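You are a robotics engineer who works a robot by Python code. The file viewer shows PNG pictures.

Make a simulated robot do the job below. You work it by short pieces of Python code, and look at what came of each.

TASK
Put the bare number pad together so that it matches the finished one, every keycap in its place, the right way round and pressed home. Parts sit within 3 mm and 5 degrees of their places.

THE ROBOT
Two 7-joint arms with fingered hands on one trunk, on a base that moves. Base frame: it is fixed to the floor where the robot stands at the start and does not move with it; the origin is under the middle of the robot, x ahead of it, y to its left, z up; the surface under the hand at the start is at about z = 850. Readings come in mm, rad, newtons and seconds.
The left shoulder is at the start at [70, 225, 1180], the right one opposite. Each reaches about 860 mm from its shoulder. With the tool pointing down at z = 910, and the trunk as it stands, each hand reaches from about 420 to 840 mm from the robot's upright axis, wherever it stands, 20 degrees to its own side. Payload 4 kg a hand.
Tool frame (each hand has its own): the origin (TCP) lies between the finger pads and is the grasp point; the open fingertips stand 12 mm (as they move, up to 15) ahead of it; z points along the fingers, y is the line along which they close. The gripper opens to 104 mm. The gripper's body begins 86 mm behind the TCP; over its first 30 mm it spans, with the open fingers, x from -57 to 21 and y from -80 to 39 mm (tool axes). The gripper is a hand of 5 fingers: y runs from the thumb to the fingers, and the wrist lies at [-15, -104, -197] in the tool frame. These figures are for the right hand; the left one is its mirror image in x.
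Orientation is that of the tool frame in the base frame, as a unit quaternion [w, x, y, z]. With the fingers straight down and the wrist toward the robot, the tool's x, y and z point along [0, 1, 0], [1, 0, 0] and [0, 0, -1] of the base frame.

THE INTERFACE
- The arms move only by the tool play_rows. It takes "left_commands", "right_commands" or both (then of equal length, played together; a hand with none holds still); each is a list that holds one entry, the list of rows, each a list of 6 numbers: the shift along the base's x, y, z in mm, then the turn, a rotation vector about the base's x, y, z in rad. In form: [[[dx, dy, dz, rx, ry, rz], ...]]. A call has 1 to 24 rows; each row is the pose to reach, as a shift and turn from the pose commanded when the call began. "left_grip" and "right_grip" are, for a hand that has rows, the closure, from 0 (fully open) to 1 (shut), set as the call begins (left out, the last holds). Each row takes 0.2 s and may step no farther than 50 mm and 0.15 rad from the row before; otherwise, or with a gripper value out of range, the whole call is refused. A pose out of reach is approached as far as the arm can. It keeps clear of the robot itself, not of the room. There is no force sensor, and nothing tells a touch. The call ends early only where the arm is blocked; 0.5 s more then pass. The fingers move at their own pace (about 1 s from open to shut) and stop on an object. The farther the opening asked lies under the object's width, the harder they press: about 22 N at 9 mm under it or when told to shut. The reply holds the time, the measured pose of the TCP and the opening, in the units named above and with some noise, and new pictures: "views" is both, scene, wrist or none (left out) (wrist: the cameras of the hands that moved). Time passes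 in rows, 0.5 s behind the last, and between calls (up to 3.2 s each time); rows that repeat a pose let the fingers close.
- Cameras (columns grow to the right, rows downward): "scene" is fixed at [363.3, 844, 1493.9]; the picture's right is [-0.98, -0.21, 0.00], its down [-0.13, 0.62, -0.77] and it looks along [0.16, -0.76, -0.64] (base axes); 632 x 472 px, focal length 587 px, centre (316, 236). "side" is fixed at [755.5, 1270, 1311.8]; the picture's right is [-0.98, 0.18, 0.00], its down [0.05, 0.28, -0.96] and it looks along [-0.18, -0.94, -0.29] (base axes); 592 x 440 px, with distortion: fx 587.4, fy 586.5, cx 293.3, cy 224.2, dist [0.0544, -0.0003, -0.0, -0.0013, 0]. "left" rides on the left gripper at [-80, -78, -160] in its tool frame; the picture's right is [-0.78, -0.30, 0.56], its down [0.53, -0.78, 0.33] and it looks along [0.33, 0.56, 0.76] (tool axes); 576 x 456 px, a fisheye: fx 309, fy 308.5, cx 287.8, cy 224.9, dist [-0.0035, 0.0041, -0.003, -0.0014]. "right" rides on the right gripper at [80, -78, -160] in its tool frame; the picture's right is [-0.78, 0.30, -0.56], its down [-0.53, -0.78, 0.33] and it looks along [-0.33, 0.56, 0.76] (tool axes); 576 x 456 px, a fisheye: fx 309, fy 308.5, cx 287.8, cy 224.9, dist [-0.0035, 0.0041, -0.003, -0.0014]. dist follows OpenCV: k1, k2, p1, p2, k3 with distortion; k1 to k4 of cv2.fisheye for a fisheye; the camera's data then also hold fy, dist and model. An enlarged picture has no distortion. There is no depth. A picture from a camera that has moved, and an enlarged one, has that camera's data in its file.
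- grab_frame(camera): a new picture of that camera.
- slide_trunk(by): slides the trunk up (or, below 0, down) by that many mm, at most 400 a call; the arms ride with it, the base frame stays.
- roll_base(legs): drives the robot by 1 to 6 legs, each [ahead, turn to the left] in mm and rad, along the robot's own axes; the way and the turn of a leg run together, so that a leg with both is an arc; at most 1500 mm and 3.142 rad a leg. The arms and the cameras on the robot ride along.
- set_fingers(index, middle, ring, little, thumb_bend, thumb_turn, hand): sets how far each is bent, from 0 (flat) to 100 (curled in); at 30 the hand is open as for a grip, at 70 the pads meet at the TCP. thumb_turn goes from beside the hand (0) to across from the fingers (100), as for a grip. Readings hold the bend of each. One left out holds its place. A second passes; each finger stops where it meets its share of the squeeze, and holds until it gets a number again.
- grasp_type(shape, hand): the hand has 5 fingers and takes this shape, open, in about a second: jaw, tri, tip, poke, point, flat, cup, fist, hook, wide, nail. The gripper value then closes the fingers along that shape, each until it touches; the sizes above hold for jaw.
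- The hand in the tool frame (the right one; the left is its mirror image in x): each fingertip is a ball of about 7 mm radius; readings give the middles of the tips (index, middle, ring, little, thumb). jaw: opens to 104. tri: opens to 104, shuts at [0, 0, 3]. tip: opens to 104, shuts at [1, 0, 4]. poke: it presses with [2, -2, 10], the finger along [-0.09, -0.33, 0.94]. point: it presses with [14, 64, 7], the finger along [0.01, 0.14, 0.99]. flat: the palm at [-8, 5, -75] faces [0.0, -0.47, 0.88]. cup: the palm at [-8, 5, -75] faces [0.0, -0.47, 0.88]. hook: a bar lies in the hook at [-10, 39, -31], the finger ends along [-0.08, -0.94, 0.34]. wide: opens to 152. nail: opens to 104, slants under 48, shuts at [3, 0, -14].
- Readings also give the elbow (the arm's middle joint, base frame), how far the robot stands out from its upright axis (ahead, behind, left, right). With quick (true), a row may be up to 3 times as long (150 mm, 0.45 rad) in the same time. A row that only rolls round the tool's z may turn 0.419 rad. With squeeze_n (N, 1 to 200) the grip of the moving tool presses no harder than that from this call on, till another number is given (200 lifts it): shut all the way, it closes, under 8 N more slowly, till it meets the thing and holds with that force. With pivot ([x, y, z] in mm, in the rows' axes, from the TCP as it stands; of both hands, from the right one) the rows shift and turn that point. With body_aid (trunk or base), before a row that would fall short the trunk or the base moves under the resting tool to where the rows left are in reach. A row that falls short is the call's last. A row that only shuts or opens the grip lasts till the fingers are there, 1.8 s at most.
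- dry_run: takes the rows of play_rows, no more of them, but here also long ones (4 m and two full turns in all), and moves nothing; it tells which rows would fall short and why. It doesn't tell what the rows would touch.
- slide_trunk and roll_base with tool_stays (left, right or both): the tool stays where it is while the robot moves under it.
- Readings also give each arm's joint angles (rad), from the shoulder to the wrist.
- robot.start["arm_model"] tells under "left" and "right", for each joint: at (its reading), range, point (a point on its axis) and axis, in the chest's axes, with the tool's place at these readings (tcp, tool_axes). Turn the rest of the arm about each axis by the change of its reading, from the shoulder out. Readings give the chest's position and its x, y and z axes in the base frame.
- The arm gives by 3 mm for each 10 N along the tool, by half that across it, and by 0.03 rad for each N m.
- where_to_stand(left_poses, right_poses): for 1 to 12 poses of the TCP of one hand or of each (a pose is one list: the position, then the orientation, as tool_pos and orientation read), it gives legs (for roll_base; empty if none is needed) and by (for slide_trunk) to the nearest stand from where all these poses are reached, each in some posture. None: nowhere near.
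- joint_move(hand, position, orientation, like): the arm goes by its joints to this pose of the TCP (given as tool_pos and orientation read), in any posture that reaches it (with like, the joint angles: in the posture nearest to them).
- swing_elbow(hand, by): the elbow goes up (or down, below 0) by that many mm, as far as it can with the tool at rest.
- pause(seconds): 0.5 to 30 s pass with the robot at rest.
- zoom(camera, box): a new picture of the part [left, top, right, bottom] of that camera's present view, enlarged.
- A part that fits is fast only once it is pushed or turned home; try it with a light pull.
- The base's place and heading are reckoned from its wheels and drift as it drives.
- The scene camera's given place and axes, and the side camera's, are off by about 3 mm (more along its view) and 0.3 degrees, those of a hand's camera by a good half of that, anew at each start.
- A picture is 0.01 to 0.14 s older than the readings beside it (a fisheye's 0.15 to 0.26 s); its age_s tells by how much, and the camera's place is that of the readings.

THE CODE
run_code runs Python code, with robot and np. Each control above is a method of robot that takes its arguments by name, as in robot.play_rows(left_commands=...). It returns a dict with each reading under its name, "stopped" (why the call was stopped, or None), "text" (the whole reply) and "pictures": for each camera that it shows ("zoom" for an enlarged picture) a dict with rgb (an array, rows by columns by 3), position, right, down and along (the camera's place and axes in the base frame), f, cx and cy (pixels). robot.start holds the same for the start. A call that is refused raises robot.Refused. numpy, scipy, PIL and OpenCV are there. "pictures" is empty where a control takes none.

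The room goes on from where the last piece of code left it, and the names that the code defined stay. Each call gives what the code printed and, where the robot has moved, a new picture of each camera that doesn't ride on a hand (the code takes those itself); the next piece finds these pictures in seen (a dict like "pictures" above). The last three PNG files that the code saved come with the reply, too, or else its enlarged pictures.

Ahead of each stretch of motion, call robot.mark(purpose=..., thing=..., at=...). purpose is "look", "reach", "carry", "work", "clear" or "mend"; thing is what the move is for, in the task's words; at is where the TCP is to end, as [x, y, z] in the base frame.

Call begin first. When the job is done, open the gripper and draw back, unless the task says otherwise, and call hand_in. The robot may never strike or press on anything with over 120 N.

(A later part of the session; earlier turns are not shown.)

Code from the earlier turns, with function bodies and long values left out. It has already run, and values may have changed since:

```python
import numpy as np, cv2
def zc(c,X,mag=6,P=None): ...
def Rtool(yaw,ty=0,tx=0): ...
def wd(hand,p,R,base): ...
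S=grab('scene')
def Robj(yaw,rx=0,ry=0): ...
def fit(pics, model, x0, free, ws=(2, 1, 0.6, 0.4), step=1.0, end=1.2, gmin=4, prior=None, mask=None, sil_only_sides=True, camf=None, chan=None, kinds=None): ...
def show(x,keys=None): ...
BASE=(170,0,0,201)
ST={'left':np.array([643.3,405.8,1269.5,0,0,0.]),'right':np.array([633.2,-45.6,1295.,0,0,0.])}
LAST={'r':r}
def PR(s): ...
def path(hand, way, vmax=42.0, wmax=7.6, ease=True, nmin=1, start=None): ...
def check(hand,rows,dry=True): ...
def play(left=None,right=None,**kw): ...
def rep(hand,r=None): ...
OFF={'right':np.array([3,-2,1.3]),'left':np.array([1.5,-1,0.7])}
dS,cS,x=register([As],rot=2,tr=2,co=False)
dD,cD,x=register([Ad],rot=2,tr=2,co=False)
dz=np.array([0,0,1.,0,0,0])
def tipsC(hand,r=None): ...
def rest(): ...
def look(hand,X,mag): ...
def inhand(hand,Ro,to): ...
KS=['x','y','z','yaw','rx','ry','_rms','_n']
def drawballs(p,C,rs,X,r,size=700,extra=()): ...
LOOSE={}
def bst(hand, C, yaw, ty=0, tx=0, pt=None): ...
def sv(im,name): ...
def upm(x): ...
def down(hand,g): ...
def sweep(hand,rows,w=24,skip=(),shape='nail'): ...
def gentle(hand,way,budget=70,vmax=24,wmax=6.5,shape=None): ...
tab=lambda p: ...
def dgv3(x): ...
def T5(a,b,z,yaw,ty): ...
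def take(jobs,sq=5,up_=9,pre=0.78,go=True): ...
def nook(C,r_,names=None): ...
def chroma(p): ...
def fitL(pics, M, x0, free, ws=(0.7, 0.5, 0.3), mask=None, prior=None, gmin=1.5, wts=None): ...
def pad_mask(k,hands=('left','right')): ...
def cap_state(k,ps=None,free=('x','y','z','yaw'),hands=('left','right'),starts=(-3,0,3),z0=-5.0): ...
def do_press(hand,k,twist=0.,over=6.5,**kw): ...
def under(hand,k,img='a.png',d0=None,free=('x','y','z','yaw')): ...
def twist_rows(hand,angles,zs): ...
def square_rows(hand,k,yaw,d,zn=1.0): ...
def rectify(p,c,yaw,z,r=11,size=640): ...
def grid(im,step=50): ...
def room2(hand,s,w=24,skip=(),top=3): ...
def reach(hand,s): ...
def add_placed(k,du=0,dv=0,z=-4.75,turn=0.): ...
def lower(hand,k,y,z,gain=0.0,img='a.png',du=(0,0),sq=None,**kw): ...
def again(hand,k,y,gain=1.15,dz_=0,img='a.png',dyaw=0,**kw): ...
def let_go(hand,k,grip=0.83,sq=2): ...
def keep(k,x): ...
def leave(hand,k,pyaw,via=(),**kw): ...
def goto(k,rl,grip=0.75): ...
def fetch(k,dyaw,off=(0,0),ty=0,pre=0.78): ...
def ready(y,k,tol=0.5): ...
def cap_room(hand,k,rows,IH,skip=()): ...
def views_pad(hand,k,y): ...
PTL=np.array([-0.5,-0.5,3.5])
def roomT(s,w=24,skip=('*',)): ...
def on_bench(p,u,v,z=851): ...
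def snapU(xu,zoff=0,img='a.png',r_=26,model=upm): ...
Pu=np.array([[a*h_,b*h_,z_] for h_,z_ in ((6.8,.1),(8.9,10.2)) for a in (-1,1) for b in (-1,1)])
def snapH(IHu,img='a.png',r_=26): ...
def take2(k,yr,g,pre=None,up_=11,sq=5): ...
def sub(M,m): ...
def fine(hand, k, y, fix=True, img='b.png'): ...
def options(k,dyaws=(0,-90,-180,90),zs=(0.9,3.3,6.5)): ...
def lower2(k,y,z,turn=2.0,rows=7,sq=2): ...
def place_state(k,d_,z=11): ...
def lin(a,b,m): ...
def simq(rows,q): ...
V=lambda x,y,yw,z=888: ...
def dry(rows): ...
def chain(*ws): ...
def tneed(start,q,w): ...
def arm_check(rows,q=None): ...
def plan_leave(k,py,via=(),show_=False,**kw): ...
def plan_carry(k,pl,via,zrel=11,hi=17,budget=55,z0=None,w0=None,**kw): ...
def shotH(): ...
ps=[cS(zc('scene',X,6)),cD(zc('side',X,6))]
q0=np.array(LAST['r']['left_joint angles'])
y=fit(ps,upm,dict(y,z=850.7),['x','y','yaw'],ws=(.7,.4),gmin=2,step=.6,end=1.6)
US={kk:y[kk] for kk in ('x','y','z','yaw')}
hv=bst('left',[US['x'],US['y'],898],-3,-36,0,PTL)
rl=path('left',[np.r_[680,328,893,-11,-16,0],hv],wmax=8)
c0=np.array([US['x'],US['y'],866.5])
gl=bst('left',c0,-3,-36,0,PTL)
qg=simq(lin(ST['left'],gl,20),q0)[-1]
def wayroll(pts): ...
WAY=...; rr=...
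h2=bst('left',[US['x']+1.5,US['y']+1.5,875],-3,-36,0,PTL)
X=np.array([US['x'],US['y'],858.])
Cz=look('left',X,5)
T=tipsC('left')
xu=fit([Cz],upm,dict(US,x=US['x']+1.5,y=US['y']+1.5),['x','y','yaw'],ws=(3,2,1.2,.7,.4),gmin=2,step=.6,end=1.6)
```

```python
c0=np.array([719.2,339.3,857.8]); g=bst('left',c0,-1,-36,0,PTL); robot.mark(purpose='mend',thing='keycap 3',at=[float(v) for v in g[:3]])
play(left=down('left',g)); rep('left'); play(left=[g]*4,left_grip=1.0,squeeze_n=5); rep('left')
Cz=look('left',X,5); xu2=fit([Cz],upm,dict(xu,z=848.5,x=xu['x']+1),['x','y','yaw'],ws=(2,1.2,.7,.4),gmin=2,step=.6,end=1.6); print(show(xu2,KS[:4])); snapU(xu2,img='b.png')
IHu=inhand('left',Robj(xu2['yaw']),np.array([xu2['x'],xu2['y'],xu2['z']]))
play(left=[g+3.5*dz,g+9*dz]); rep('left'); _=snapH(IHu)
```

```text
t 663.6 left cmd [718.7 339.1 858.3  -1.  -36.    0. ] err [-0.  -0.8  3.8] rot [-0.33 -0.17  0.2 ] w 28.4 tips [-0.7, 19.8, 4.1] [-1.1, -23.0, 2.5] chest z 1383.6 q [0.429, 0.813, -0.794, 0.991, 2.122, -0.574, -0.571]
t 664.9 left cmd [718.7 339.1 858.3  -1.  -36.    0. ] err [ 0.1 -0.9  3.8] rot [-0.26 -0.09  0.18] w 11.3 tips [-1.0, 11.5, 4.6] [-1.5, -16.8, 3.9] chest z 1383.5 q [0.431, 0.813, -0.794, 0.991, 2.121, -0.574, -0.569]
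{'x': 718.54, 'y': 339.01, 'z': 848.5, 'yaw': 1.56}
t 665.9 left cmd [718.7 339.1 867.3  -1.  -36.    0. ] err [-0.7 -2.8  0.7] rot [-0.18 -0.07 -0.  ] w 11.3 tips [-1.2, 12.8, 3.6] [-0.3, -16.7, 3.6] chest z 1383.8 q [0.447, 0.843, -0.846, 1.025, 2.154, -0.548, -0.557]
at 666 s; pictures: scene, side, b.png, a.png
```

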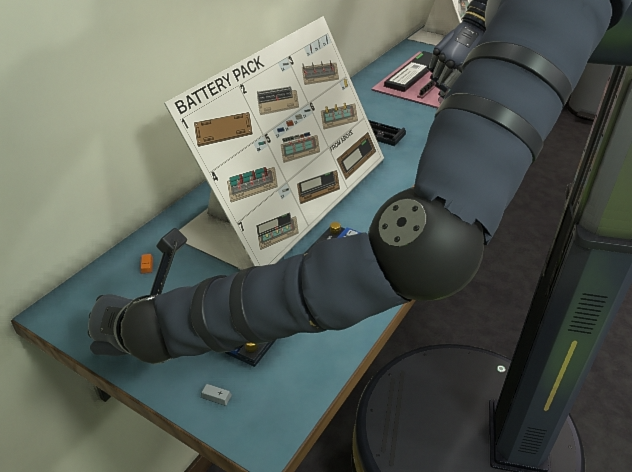

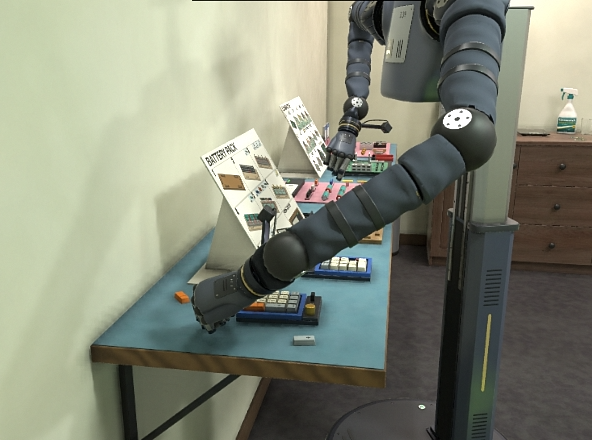

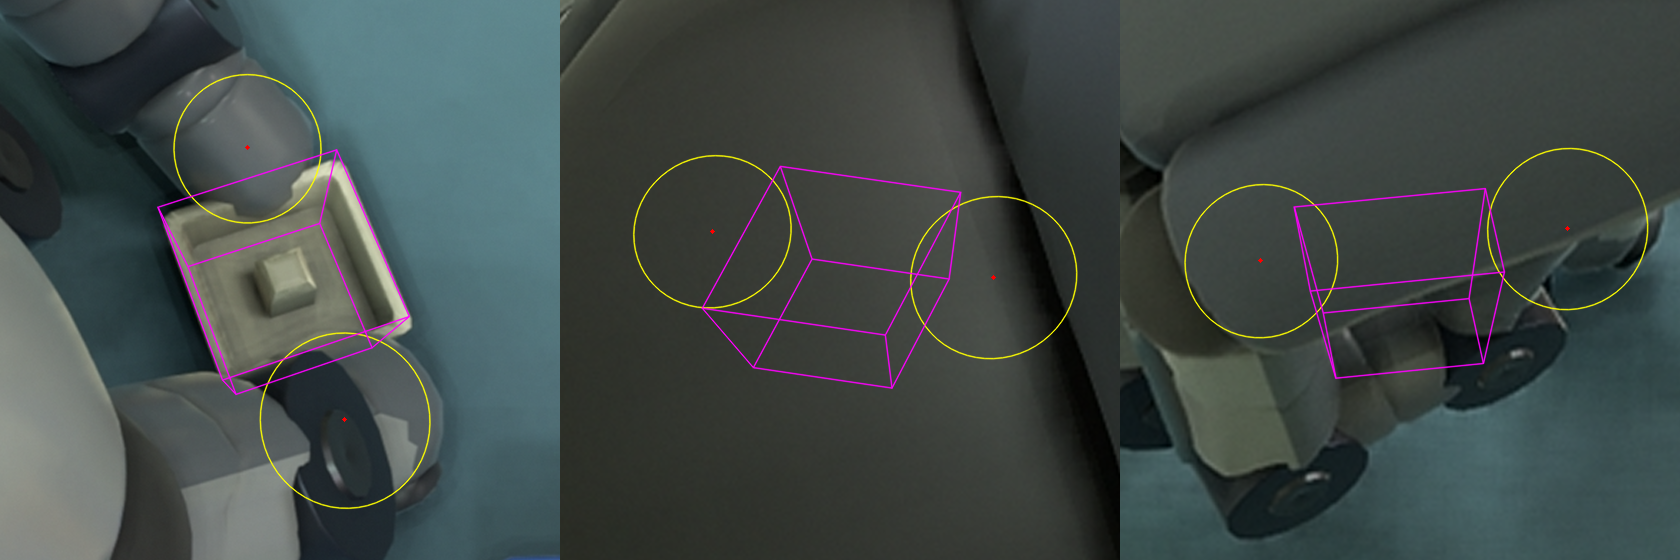

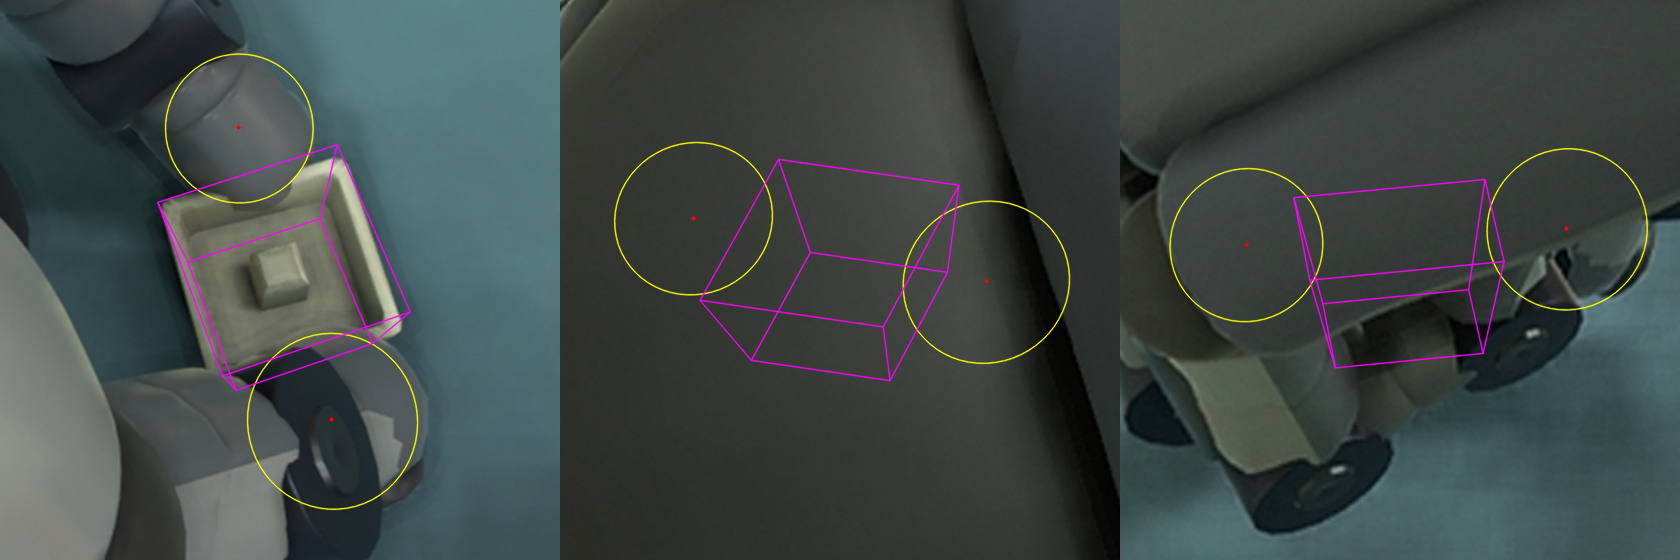

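```python
print('bench end b',[tab(on_bench(S,u,v)) for u,v in ((13,322),(110,396),(200,464))])
q_=np.array(LAST['r']['left_joint angles']); s_=ST['left'].copy(); cL=c0+[0,0,9]
for c1,ye in (([712,385],-10),([715,380],-25),([705,395],0),([720,365],-40)):
    c1=np.array(c1+[859.6]); way=[]
    for f in np.linspace(0,1,9)[1:]:
        c=cL+(c1-cL)*min(1,f*1.4); c[2]=np.interp(f,[0,.15,.8,1],[866.8,867.5,866.5,859.6]); fa=min(1,f/0.94); way.append(bst('left',c,-1+(ye+1)*fa,-36+79*fa,0,PTL))
    rr=path('left',way,vmax=12,wmax=4); print(c1,tab(c1),ye,tneed(s_,q_,way),min(roomT(s,18,skip=('3',))[0] for s in rr[3:]),roomT(way[-1],30,skip=('3',)),arm_check(rr))
```

```text
bench end b [array([721.8, 672.9]), array([503.9, 683.5]), array([342.8, 690.7])]
[712.  385.  859.6] [523.5 617.3] -10 (np.float64(12.0), array([-219., -383.,  723.]), np.float64(0.31), np.float64(0.71), array([ 0.5 ,  0.76, -1.17,  1.44, -0.22, -1.06,  0.8 ])) (9.5, 'bench') [(9.5, 'bench'), (15.8, 'sign'), (20.0, 'fin keys')] ('arm-sign', 76, 'min q6', np.float64(0.32), 'end', array([ 0.5 ,  0.76, -1.16,  1.44, -0.22, -1.06,  0.8 ]))
[715.  380.  859.6] [528.1 613.8] -25 (np.float64(9.9), array([-212., -329.,  596.]), np.float64(0.35), np.float64(0.71), array([ 0.42,  0.84, -1.1 ,  1.49, -0.29, -0.81,  0.68])) (9.5, 'bench') [(9.5, 'bench'), (24.0, 'fin keys'), (25.4, 'fin frame')] ('arm-sign', 109, 'min q6', np.float64(0.35), 'end', array([ 0.42,  0.83, -1.09,  1.49, -0.29, -0.81,  0.68]))
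[705.  395.  859.6] [513.4 624.1] 0 (np.float64(13.4), array([-208., -385.,  804.]), np.float64(0.29), np.float64(0.71), array([ 0.53,  0.72, -1.17,  1.4 , -0.17, -1.2 ,  0.87])) (6.9, 'sign') [(6.9, 'sign'), (9.5, 'bench'), (21.1, 'fin keys')] ('arm-sign', 62, 'min q6', np.float64(0.29), 'end', array([ 0.53,  0.72, -1.16,  1.4 , -0.17, -1.2 ,  0.87]))
[720.  365.  859.6] [538.2 601.6] -40 (np.float64(7.7), array([-163., -185.,  462.]), np.float64(0.39), np.float64(0.71), array([ 0.32,  0.86, -0.96,  1.49, -0.28, -0.53,  0.46])) (9.5, 'bench') [(9.5, 'bench'), (23.0, 'fin keys'), (23.6, 'fin dongle')] ('arm-sign', 133, 'min q6', np.float64(0.39), 'end', array([ 0.32,  0.86, -0.96,  1.49, -0.28, -0.53,  0.45]))
at 666 s; pictures: none, as the robot has not moved
```

```python
c1=np.array([716,366,859.4]); ye=-35; way=[]
for f in np.linspace(0,1,9)[1:]:
    c=cL+(c1-cL)*min(1,f*1.4); c[2]=np.interp(f,[0,.15,.8,1],[866.8,866.8,865.5,859.4]); fa=min(1,f/0.94); way.append(bst('left',c,-1+(ye+1)*fa,-36+79*fa,0,PTL))
g2_=bst('left',c1,ye,-32,0,PTL); W2=wayroll([[706,378,872,-33,-28],[660,392,876,-30,-15],[560,402,878,-24,8],[485,360,874,-18,34],[468,308,866,-15,45],[468,306,860,-15,47]])
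print(dry(np.vstack(way[1::2]+lin(way[-1],g2_,4)+W2)),roomT(g2_,30,skip=('3',)),round(wd('left',*PR(g2_),BASE)))
qq=simq(path('left',way+[g2_],vmax=12,wmax=4),q_)[-1]; print(qq.round(2),tneed(g2_,qq,W2))
r,n_=gentle('left',way,budget=66,vmax=24,wmax=6.0); parts=np.array_split(r,n_)
robot.mark(purpose='mend',thing='keycap 3',at=[float(v) for v in r[-1][:3]])
for i,p_ in enumerate(parts):
    play(left=p_); rep('left'); Rw,tw0=snapH(IHu,'b.png' if i<n_-1 else 'a.png')
    if LAST['r']['left_grip_width']<6: break
```

```text
left hand would fall short: row 8 (row 8: the arm is stretched; short by 1.0 mm and 0.07 rad; another posture of the arm reaches the last pose; with body_aid the robot looks for a place from which the rows are in reach) [(11.3, 'bench'), (42.3, 'fin frame'), (54.6, 'fin keys')] 655
[ 0.85  0.56 -1.1   0.21  2.28 -1.26 -1.26] (np.float64(31.5), array([ 657., -699., 1888.]), np.float64(0.19), np.float64(0.18), array([-0.44,  0.63, -0.68,  1.97, -0.91, -1.2 ,  0.68]))
gentle: rows 44 in 2 calls; bias [-23. -32.  63.]
t 670.6 left cmd [716.6 354.4 867.7 -18.1   3.8   0. ] err [-1.7 -1.9  0.8] rot [-0.16 -0.03  0.04] w 11.3 tips [-1.2, 12.8, 3.6] [-1.4, -15.2, 2.7] chest z 1384.1 q [0.66, 0.965, -1.244, 1.379, 0.836, -0.428, 0.342]
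t 675.3 left cmd [714.2 361.4 860.3 -35.   43.    0. ] err [ 0.7 -0.3  2.1] rot [-0.2   0.06 -0.02] w 11.3 tips [-1.2, 12.8, 3.6] [0.0, -15.1, 3.6] chest z 1381.9 q [0.391, 0.867, -1.08, 1.506, -0.311, -0.646, 0.602]
at 675 s; pictures: scene, side, b.png, a.png
```

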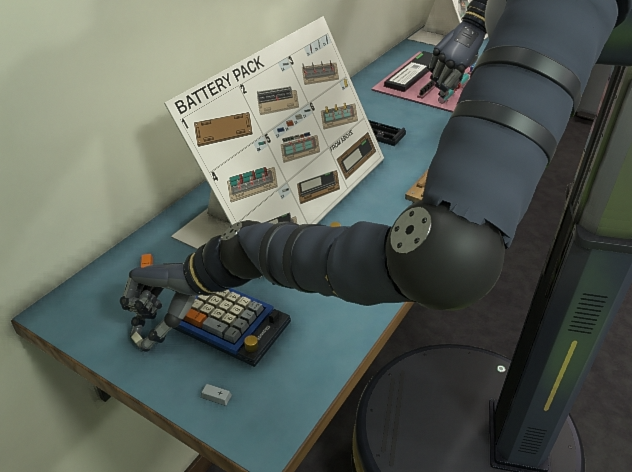

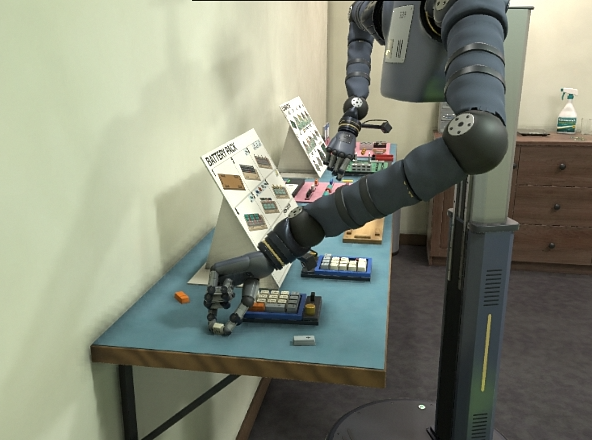

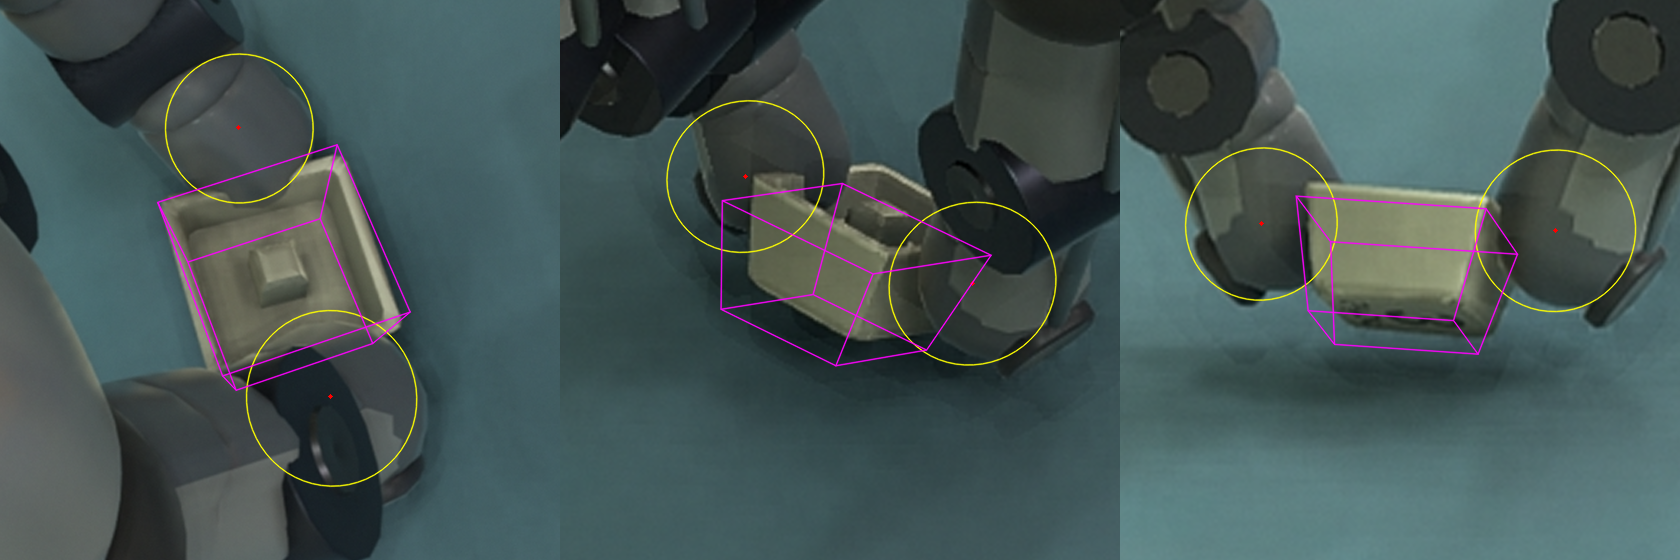

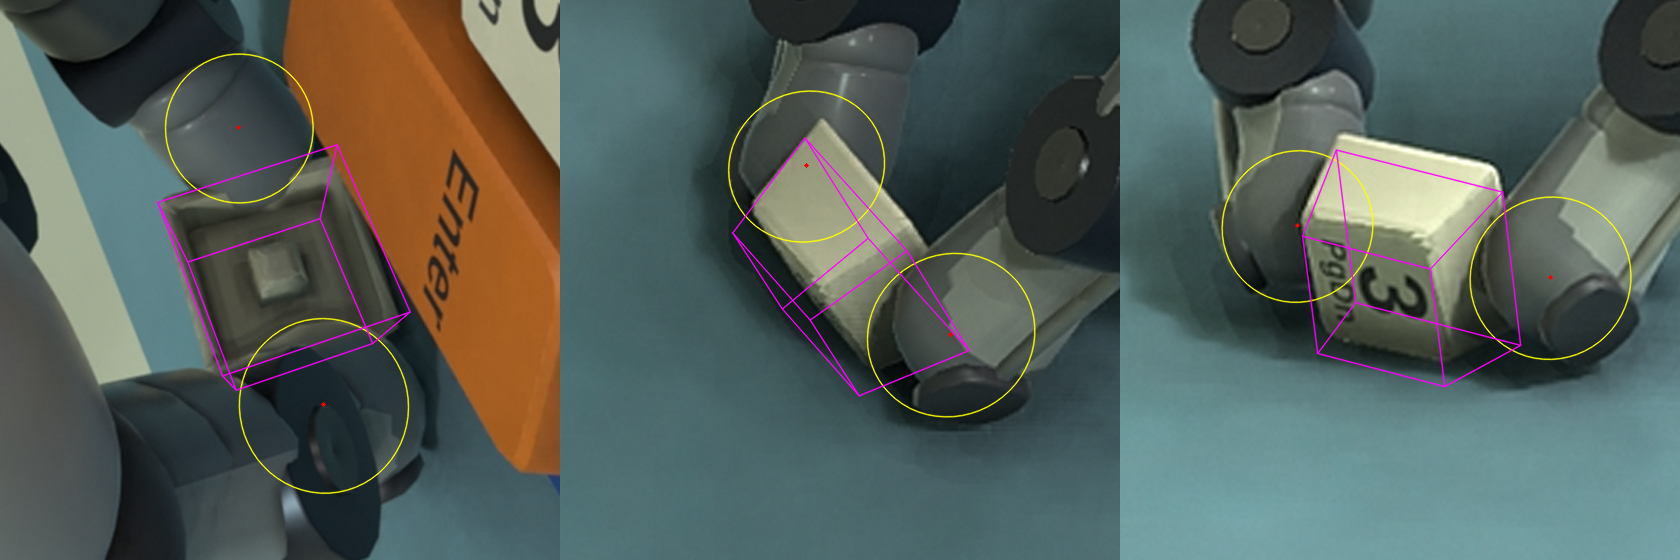

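```python
q_=np.array(LAST['r']['left_joint angles']); s_=ST['left'].copy()
for ye,te in ((15,43),(5,43),(-35,43)):
    d_=ye+35; WAY=wayroll([[706,376,868,-35,43],[660,392,873,-35+.08*d_,43],[560,402,874,-35+.3*d_,43],[487,362,872,-35+.72*d_,43],[469,310,865,ye,te],[468,306,859.4,ye,te]])
    rr=path('left',WAY,vmax=12,wmax=4); print(ye,tneed(s_,q_,WAY),min(roomT(s,18,skip=('3',))[0] for s in rr[2:-2]),roomT(WAY[-1],30,skip=('3',)),arm_check(rr))
    qq=simq(rr,q_)[-1]; gg=bst('left',[468,306,859.4],ye,-33,0,PTL); r2=path('left',[gg],start=WAY[-1],vmax=12,wmax=3); Q_=simq(r2,qq); print('   back',Q_[-1].round(2),Q_[:,5].max().round(2),roomT(gg,30,skip=('3',)))
    W2=wayroll([[468,306,866,ye+(-55-ye)*f,-33+79*f] for f in (.1,.3,.5,.7,.9)]+[[468,306,860,-55,46]]); print('   second',tneed(gg,Q_[-1],W2),min(roomT(s,18,skip=('3',))[0] for s in W2))
```

```text
15 (np.float64(5.0), array([-142.,   96.,  302.]), np.float64(0.65), np.float64(0.23), array([-0.05,  0.63, -0.99,  1.9 , -0.55, -1.78,  1.03])) (4.1, 'fin knob') [(8.5, 'fin dongle'), (9.3, 'bench'), (9.4, 'fin deck')] ('arm-sign', 128, 'min q6', np.float64(0.65), 'end', array([-0.05,  0.63, -0.99,  1.9 , -0.55, -1.78,  1.03]))
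   back [-0.72  0.99 -0.26  1.87 -0.63 -0.13  2.16] -0.13 [(11.1, 'bench'), (26.6, 'fin deck'), (32.9, 'fin knob')]
   second (np.float64(6.8), array([-310.,  127.,  407.]), np.float64(0.13), np.float64(0.41), array([-0.25,  1.13, -1.08,  1.97, -1.14, -0.78,  0.99])) (9.4, 'bench')
5 (np.float64(4.8), array([-158.,   38.,  287.]), np.float64(0.65), np.float64(0.35), array([-0.08,  0.7 , -1.03,  1.94, -0.61, -1.66,  0.98])) (3.6, 'fin knob') [(9.3, 'bench'), (9.6, 'fin deck'), (14.7, 'fin dongle')] ('arm-sign', 129, 'min q6', np.float64(0.65), 'end', array([-0.08,  0.7 , -1.03,  1.94, -0.61, -1.66,  0.98]))
   back [-0.65  1.07 -0.32  1.81 -0.52  0.02  2.02] 0.02 [(11.1, 'bench'), (22.5, 'fin deck'), (29.8, 'fin dongle')]
   second (np.float64(7.3), array([-304.,  160.,  437.]), np.float64(0.02), np.float64(0.42), array([-0.19,  1.14, -1.15,  1.97, -1.13, -0.81,  1.01])) (9.4, 'bench')
-35 (np.float64(4.4), array([-156., -139.,  264.]), np.float64(0.65), np.float64(0.47), array([-0.18,  1.02, -1.12,  2.02, -0.86, -1.08,  0.93])) (2.6, 'fin knob') [(9.3, 'bench'), (25.0, 'fin deck'), (39.8, 'fin dongle')] ('arm-sign', 129, 'min q6', np.float64(0.65), 'end', array([-0.18,  1.02, -1.12,  2.02, -0.86, -1.08,  0.93]))
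   back [ 0.91  1.23 -2.07  1.56  0.1   0.5   1.39] 0.5 [(9.4, 'fin deck'), (11.1, 'bench'), (12.9, 'fin dongle')]
   second (np.float64(11.5), array([-206., -286.,  691.]), np.float64(0.01), np.float64(0.45), array([ 0.22,  1.17, -1.65,  1.97, -1.09, -0.97,  1.11])) (9.4, 'bench')
at 675 s; pictures: none, as the robot has not moved
```

```python
ye=18; d_=ye+35; c1=np.array([464,304,859.2])
WAY=wayroll([[708,375,869,-35,43],[660,394,877,-35+.08*d_,43],[560,406,880,-35+.3*d_,43],[482,364,876,-35+.72*d_,43],[465,309,866,ye,43],[*c1,ye,43]])
r,n_=gentle('left',WAY,budget=55,vmax=24,wmax=6); print(min(roomT(s,18,skip=('3',))[0] for s in r[2:-3]),roomT(r[-1],30,skip=('3',)),check('left',r)); assert min(roomT(s,18,skip=('3',))[0] for s in r[2:-3])[0]>6
robot.mark(purpose='mend',thing='keycap 3',at=[float(v) for v in r[-1][:3]])
for i,p_ in enumerate(np.array_split(r,n_)):
    play(left=p_); rep('left'); Rw,tw0=snapH(IHu,'b.png' if i<n_-1 else 'a.png')
    if LAST['r']['left_grip_width']<6: break
```

```text
gentle: rows 34 in 2 calls; bias [-22.  17.  54.]
(11.8, '+') [(9.1, 'bench'), (11.1, 'fin deck'), (11.1, 'fin dongle')] rows 34 sign 74 wall 151 wrist 378..490 | every row is in reach
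t 679.2 left cmd [550.7 400.7 880.9 -17.6  43.    0. ] err [-0.6 -2.7  0.5] rot [ 0.2  -0.14 -0.13] w 11.3 tips [-1.2, 12.8, 3.6] [-0.6, -15.6, 3.2] chest z 1382.1 q [0.002, 1.087, -1.0, 1.929, -0.504, -1.096, 0.951]
t 683.1 left cmd [464.1 299.6 860.1  18.   43.    0. ] err [-0.8 -0.8  1.8] rot [ 0.04 -0.11  0.06] w 11.3 tips [0.8, 13.7, 3.5] [-0.7, -14.4, 2.4] chest z 1381.7 q [-0.052, 0.6, -0.969, 1.888, -0.552, -1.813, 1.037]
at 683 s; pictures: scene, side, b.png, a.png
```

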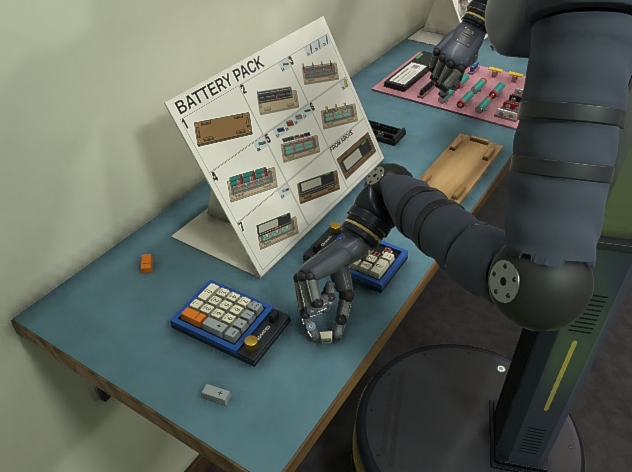

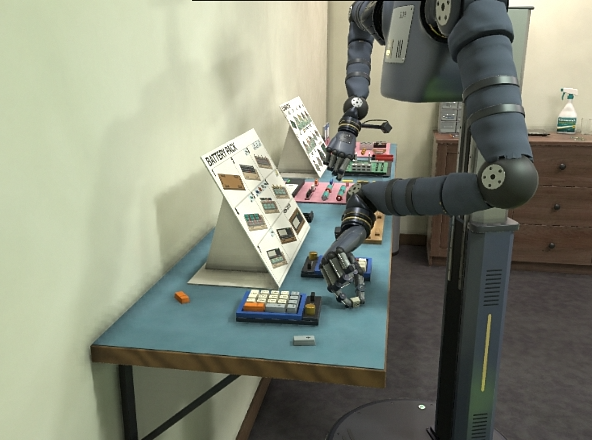

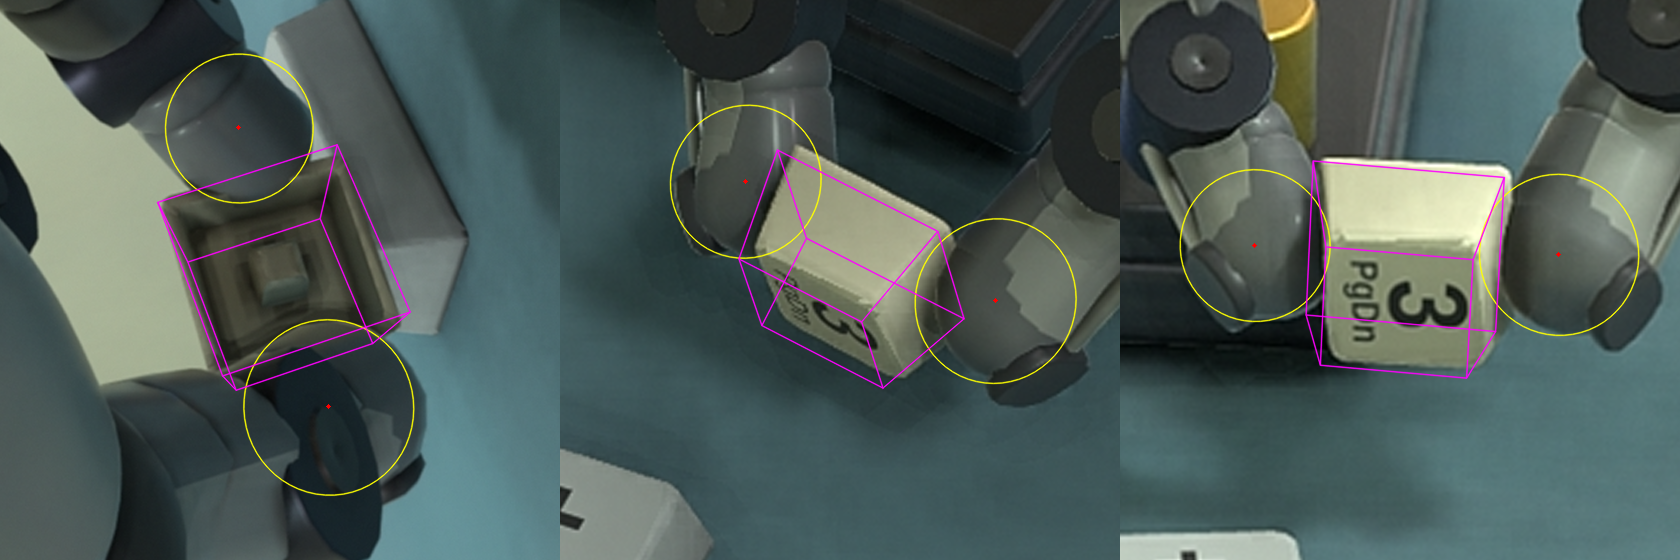

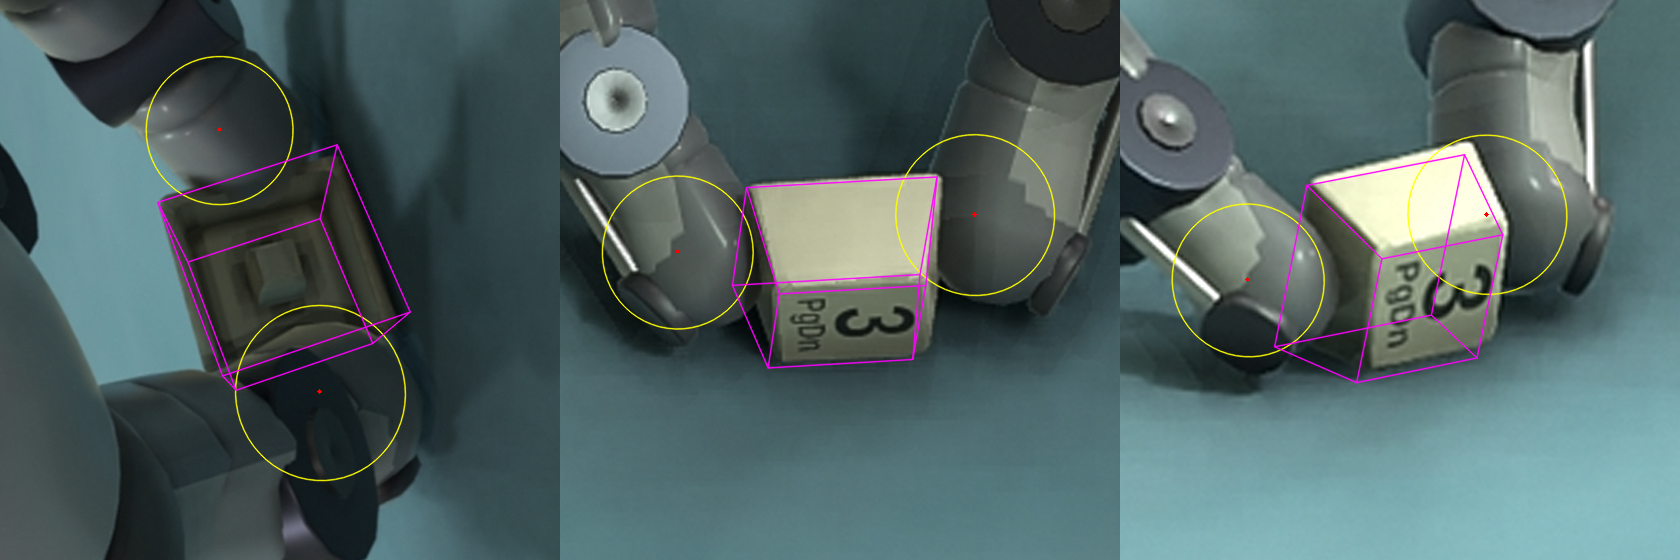

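```python
s=ST['left'].copy(); play(left=[s],left_grip=0.71,squeeze_n=5); rep('left'); snapH(IHu,'b.png')
way=[bst('left',c1+[-0.3*i,0.7*i,z_],ye,ty_,0,PTL) for i,(z_,ty_) in enumerate(((2.5,37),(4,22),(4,4),(4,-15),(4,-35)))]
r=path('left',way,wmax=8.2); print(len(r),check('left',r),min(roomT(s,30,skip=('3',))[0] for s in r))
play(left=r); rest(); rep('left')
X=tw0+Rw@[0,0,5]; T=tipsC('left'); E=upm(US)[0]; ps=[look('left',X,5),cS(zc('scene',X,6)),cD(zc('side',X,6))]
sv(np.hstack([drawballs(p,T[[0,4]],[7,7.4],X,30,size=560,extra=[(E,Rw,tw0)]) for p in ps]),'a.png')
```

```text
t 684.8 left cmd [464.1 299.6 860.1  18.   43.    0. ] err [-0.6 -1.3  1.5] rot [ 0.01  0.1  -0.03] w 29.6 tips [-0.5, 19.6, 3.9] [0.3, -19.2, 2.6] chest z 1381.7 q [-0.052, 0.599, -0.969, 1.887, -0.55, -1.812, 1.037]
12 rows 12 sign 102 wall 337 wrist 345..410 | every row is in reach (11.3, 'bench')
t 688.2 left cmd [461.5 306.6 863.8  18.  -35.    0. ] err [-0.4 -1.5  2.1] rot [-0.06  0.06 -0.2 ] w 27.7 tips [0.4, 22.6, 5.0] [0.1, -22.5, 3.1] chest z 1381.7 q [-0.773, 0.949, -0.208, 1.881, -0.754, -0.117, 2.297]
at 688 s; pictures: scene, side, b.png, a.png
```

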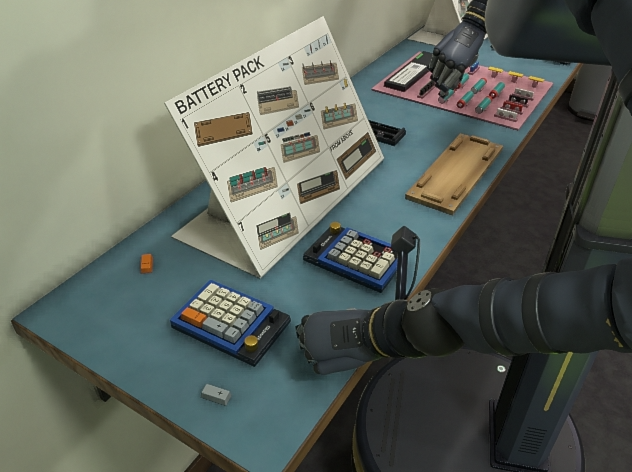

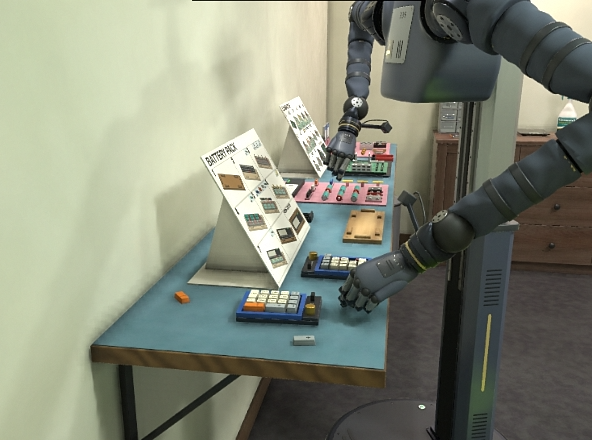

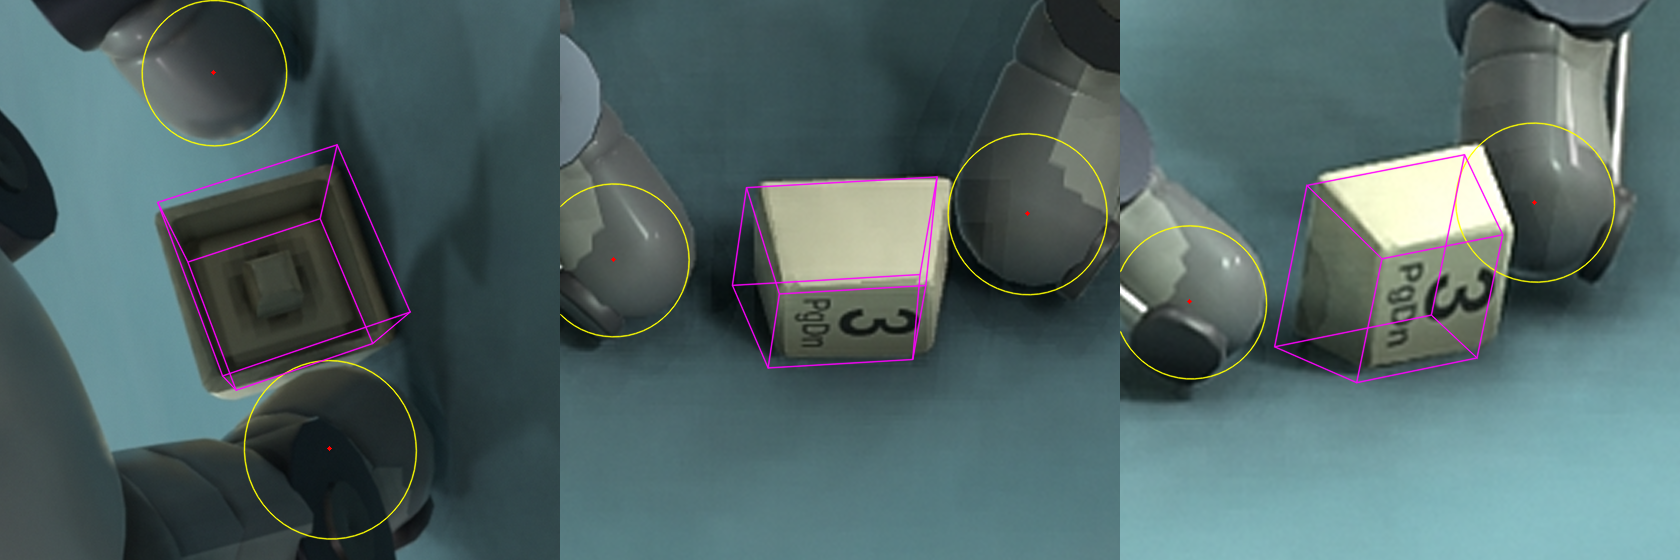

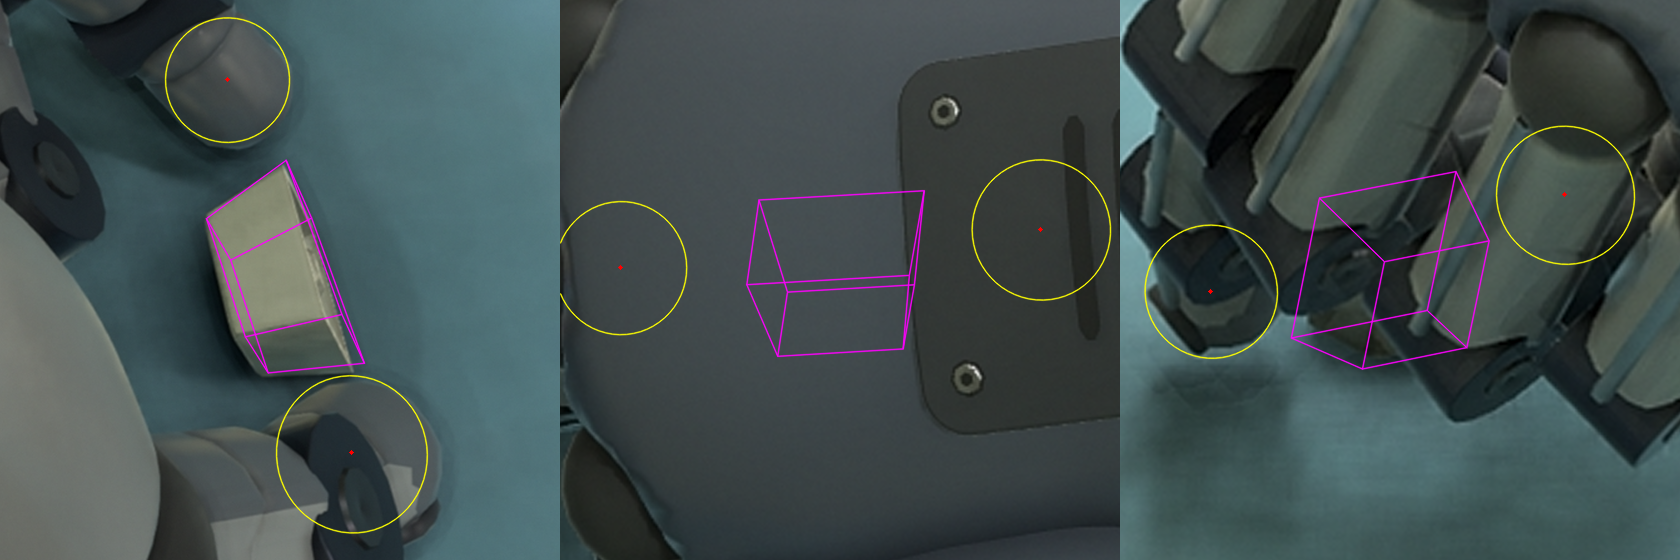

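```python
R_=Rtool(ye); cc=tw0+Rw@[0,0,6.4]+R_@[0.5,-0.6,0]; print(cc.round(1)); c2=np.r_[cc[:2],859.0]; g=bst('left',c2,ye-1.5,-35,0,PTL); robot.mark(purpose='mend',thing='keycap 3',at=[float(v) for v in g[:3]])
play(left=[g+1.5*dz,g],left_grip=0.75); rep('left'); play(left=[g]*4,left_grip=1.0,squeeze_n=5); rep('left')
IHv2=inhand('left',Rw,tw0+R_@[0.5,-0.6,0]-[0,0,1.0]); snapH(IHv2,'b.png')
play(left=[g+3*dz,g+7.5*dz]); rep('left'); snapH(IHv2)
way=[]
for f in np.linspace(0,1,9)[1:]:
    c=c2.copy(); c[2]=np.interp(f,[0,.15,.65,1],[866.5,866.5,865.0,859.6]); fa=min(1,f/0.97); way.append(bst('left',c,16.5-71.5*fa**1.3,-35+84*fa,0,PTL))
r,n_=gentle('left',way,budget=100,vmax=24,wmax=6.0); print(check('left',r),arm_check(r))
for s in r[::3].tolist()+[r[-1].tolist()]:
    s=np.array(s); p,R=PR(s); print(s.round(1),roomT(s,16,skip=('3',))[:2],round(((Pu@IHv2[0].T+IHv2[1])@R.T+p-OFF['left'])[:,2].min()-851,1),round(np.degrees(np.arccos(-(R@IHv2[0])[2,2]))))
```

```text
[461.8 306.7 858.3]
t 689.0 left cmd [460.6 306.5 859.6  16.5 -35.    0. ] err [-0.6 -1.3  3.6] rot [-0.12  0.07  0.02] w 27.4 tips [0.2, 19.9, 4.3] [-0.4, -21.0, 2.5] chest z 1381.8 q [-0.766, 0.946, -0.206, 1.862, -0.761, -0.082, 2.29]
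t 690.3 left cmd [460.6 306.5 859.6  16.5 -35.    0. ] err [-1.  -1.4  2.2] rot [ 0.08 -0.08 -0.02] w 15.7 tips [-1.2, 12.9, 4.4] [-0.9, -15.0, 3.4] chest z 1381.7 q [-0.766, 0.942, -0.204, 1.862, -0.763, -0.082, 2.288]
t 691.2 left cmd [460.6 306.5 867.1  16.5 -35.    0. ] err [-1.3 -0.1  0.9] rot [-0.01  0.04  0.11] w 14.2 tips [-0.9, 14.0, 3.9] [-0.9, -15.0, 3.4] chest z 1381.7 q [-0.785, 0.963, -0.195, 1.887, -0.75, -0.098, 2.292]
gentle: rows 28 in 2 calls; bias [-56.  38.  88.]
rows 28 sign 117 wall 356 wrist 348..406 | every row is in reach ('arm-sign', 282, 'min q6', np.float64(0.12), 'end', array([-0.28,  1.1 , -1.07,  1.95, -1.21, -0.83,  1.  ]))
[460.6 306.5 867.1  16.1 -34.    0. ] [(18.1, 'bench'), (40.6, 'fin deck')] 5.4 100
[460.8 306.2 867.4  13.4 -27.8   0. ] [(18.9, 'bench'), (39.1, 'fin deck')] 4.9 94
[461.  305.8 867.5   9.  -20.1   0. ] [(19.3, 'bench'), (37.2, 'fin deck')] 4.2 86
[461.3 305.  867.4  -0.2  -7.6   0. ] [(19.5, 'bench'), (34.2, 'fin deck')] 3.5 74
[461.3 304.2 867.1 -10.5   4.7   0. ] [(19.1, 'bench'), (32.2, 'fin deck')] 3.2 61
[461.2 303.7 866.9 -17.6  12.6   0. ] [(18.5, 'bench'), (31.9, 'fin deck')] 3.3 53
[460.7 302.9 865.8 -29.3  24.6   0. ] [(16.7, 'bench'), (34.3, 'fin deck')] 3.4 41
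[460.1 302.5 863.8 -39.8  34.9   0. ] [(13.7, 'bench'), (38.2, 'fin deck')] 2.8 31
[459.6 302.4 861.8 -49.   43.5   0. ] [(10.7, 'bench'), (41.8, 'fin deck')] 2.3 23
[459.2 302.3 860.3 -55.   49.    0. ] [(8.5, 'bench'), (43.2, 'fin deck')] 1.9 17
[459.2 302.3 860.3 -55.   49.    0. ] [(8.5, 'bench'), (43.2, 'fin deck')] 1.9 17
at 691 s; pictures: scene, side, b.png, a.png
```

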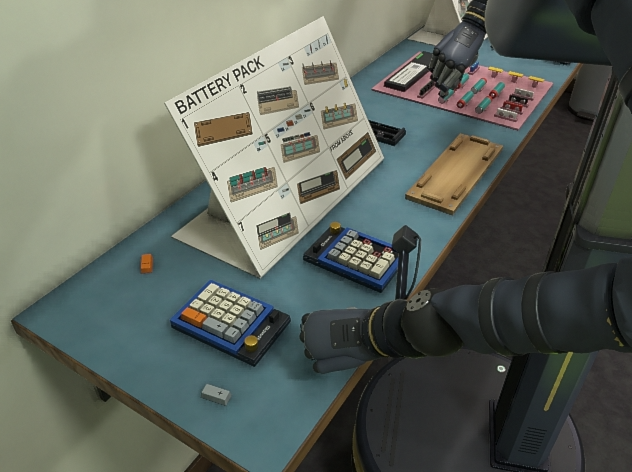

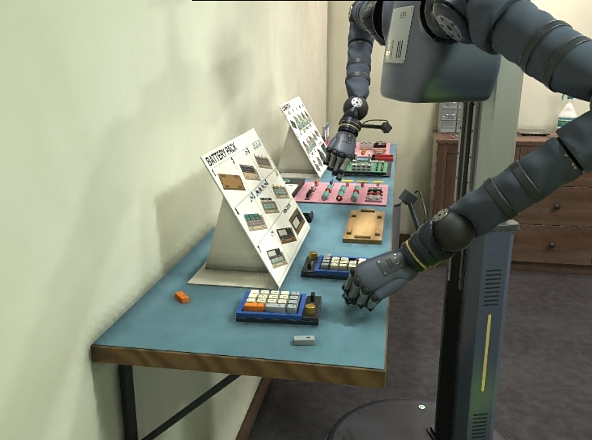

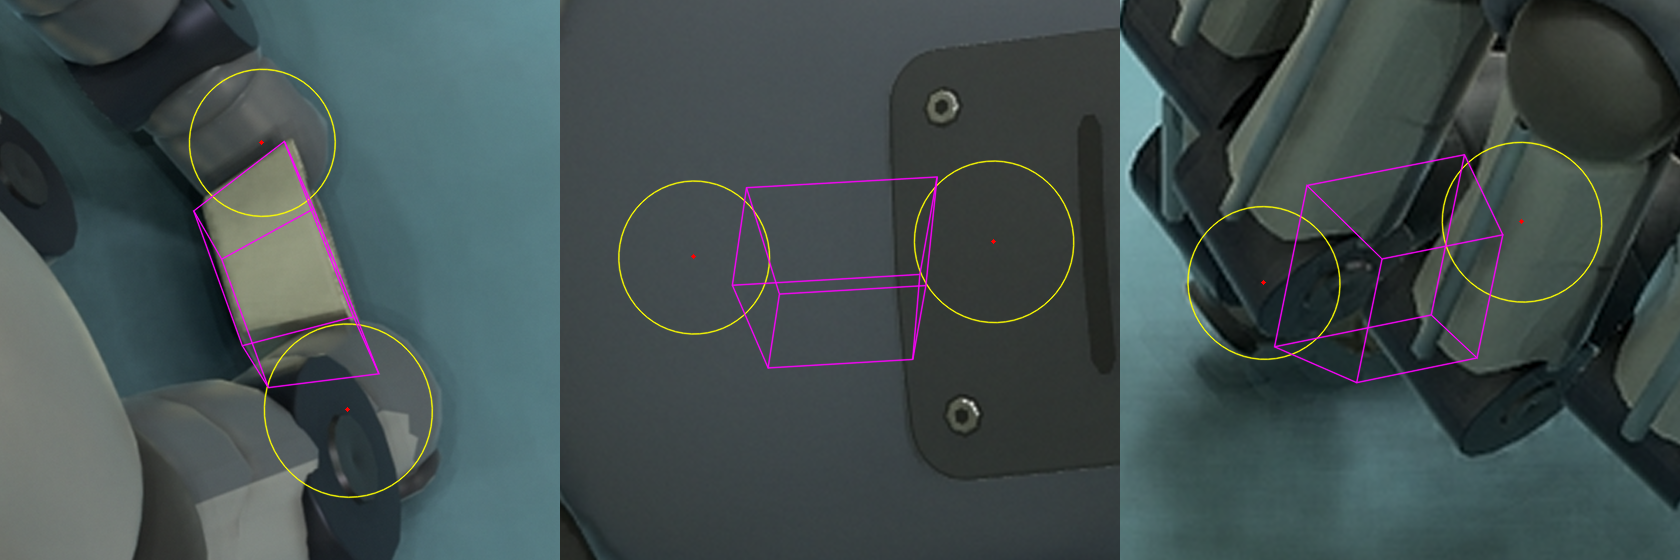

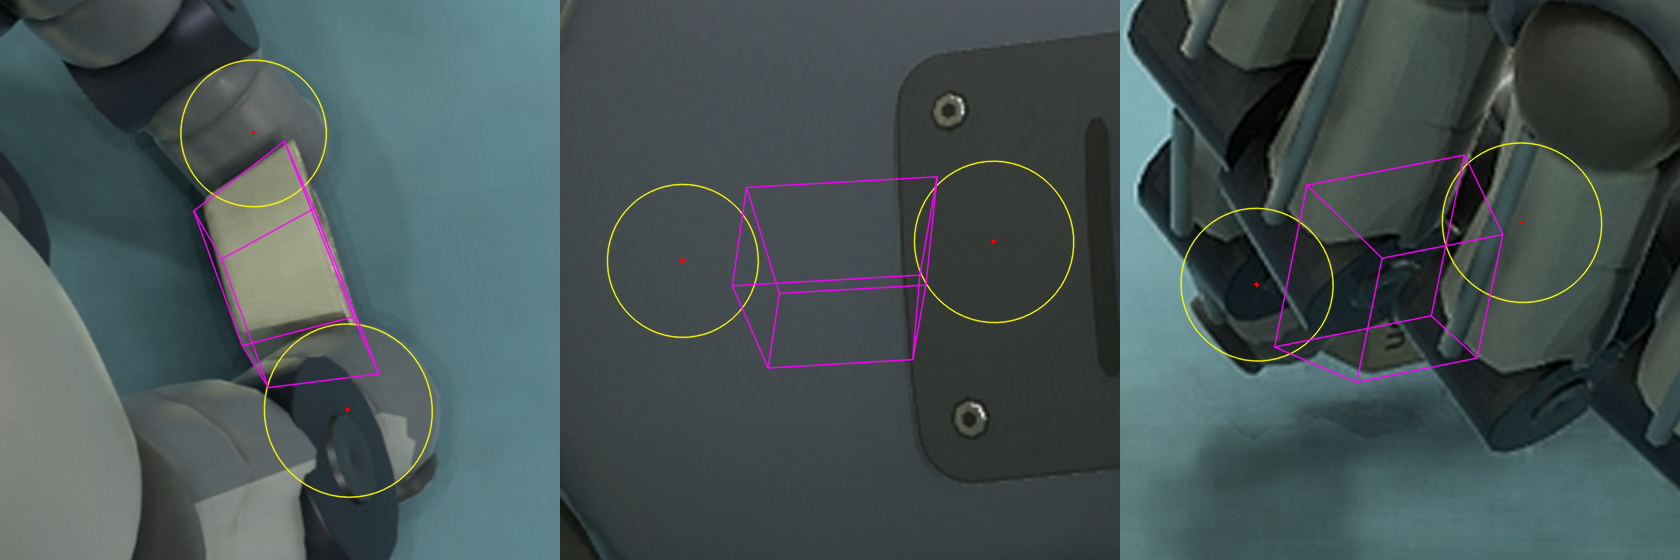

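```python
r,n_=gentle('left',way,budget=115,vmax=24,wmax=6.0,shape=(1,24)); robot.mark(purpose='mend',thing='keycap 3',at=[float(v) for v in r[-1][:3]]); play(left=r); rep('left'); Rw2,tw2=snapH(IHv2)
```

```text
gentle: rows 24 in 1 calls; bias [-65.  45.  99.]
t 696.5 left cmd [459.2 302.3 860.3 -55.   49.    0. ] err [ 0.4 -1.1  0.3] rot [-0.1   0.19 -0.11] w 14.8 tips [-0.9, 14.0, 3.9] [-0.1, -15.2, 3.1] chest z 1382.0 q [-0.246, 1.112, -1.124, 1.951, -1.211, -0.846, 1.007]
at 696 s; pictures: scene, side, a.png
```

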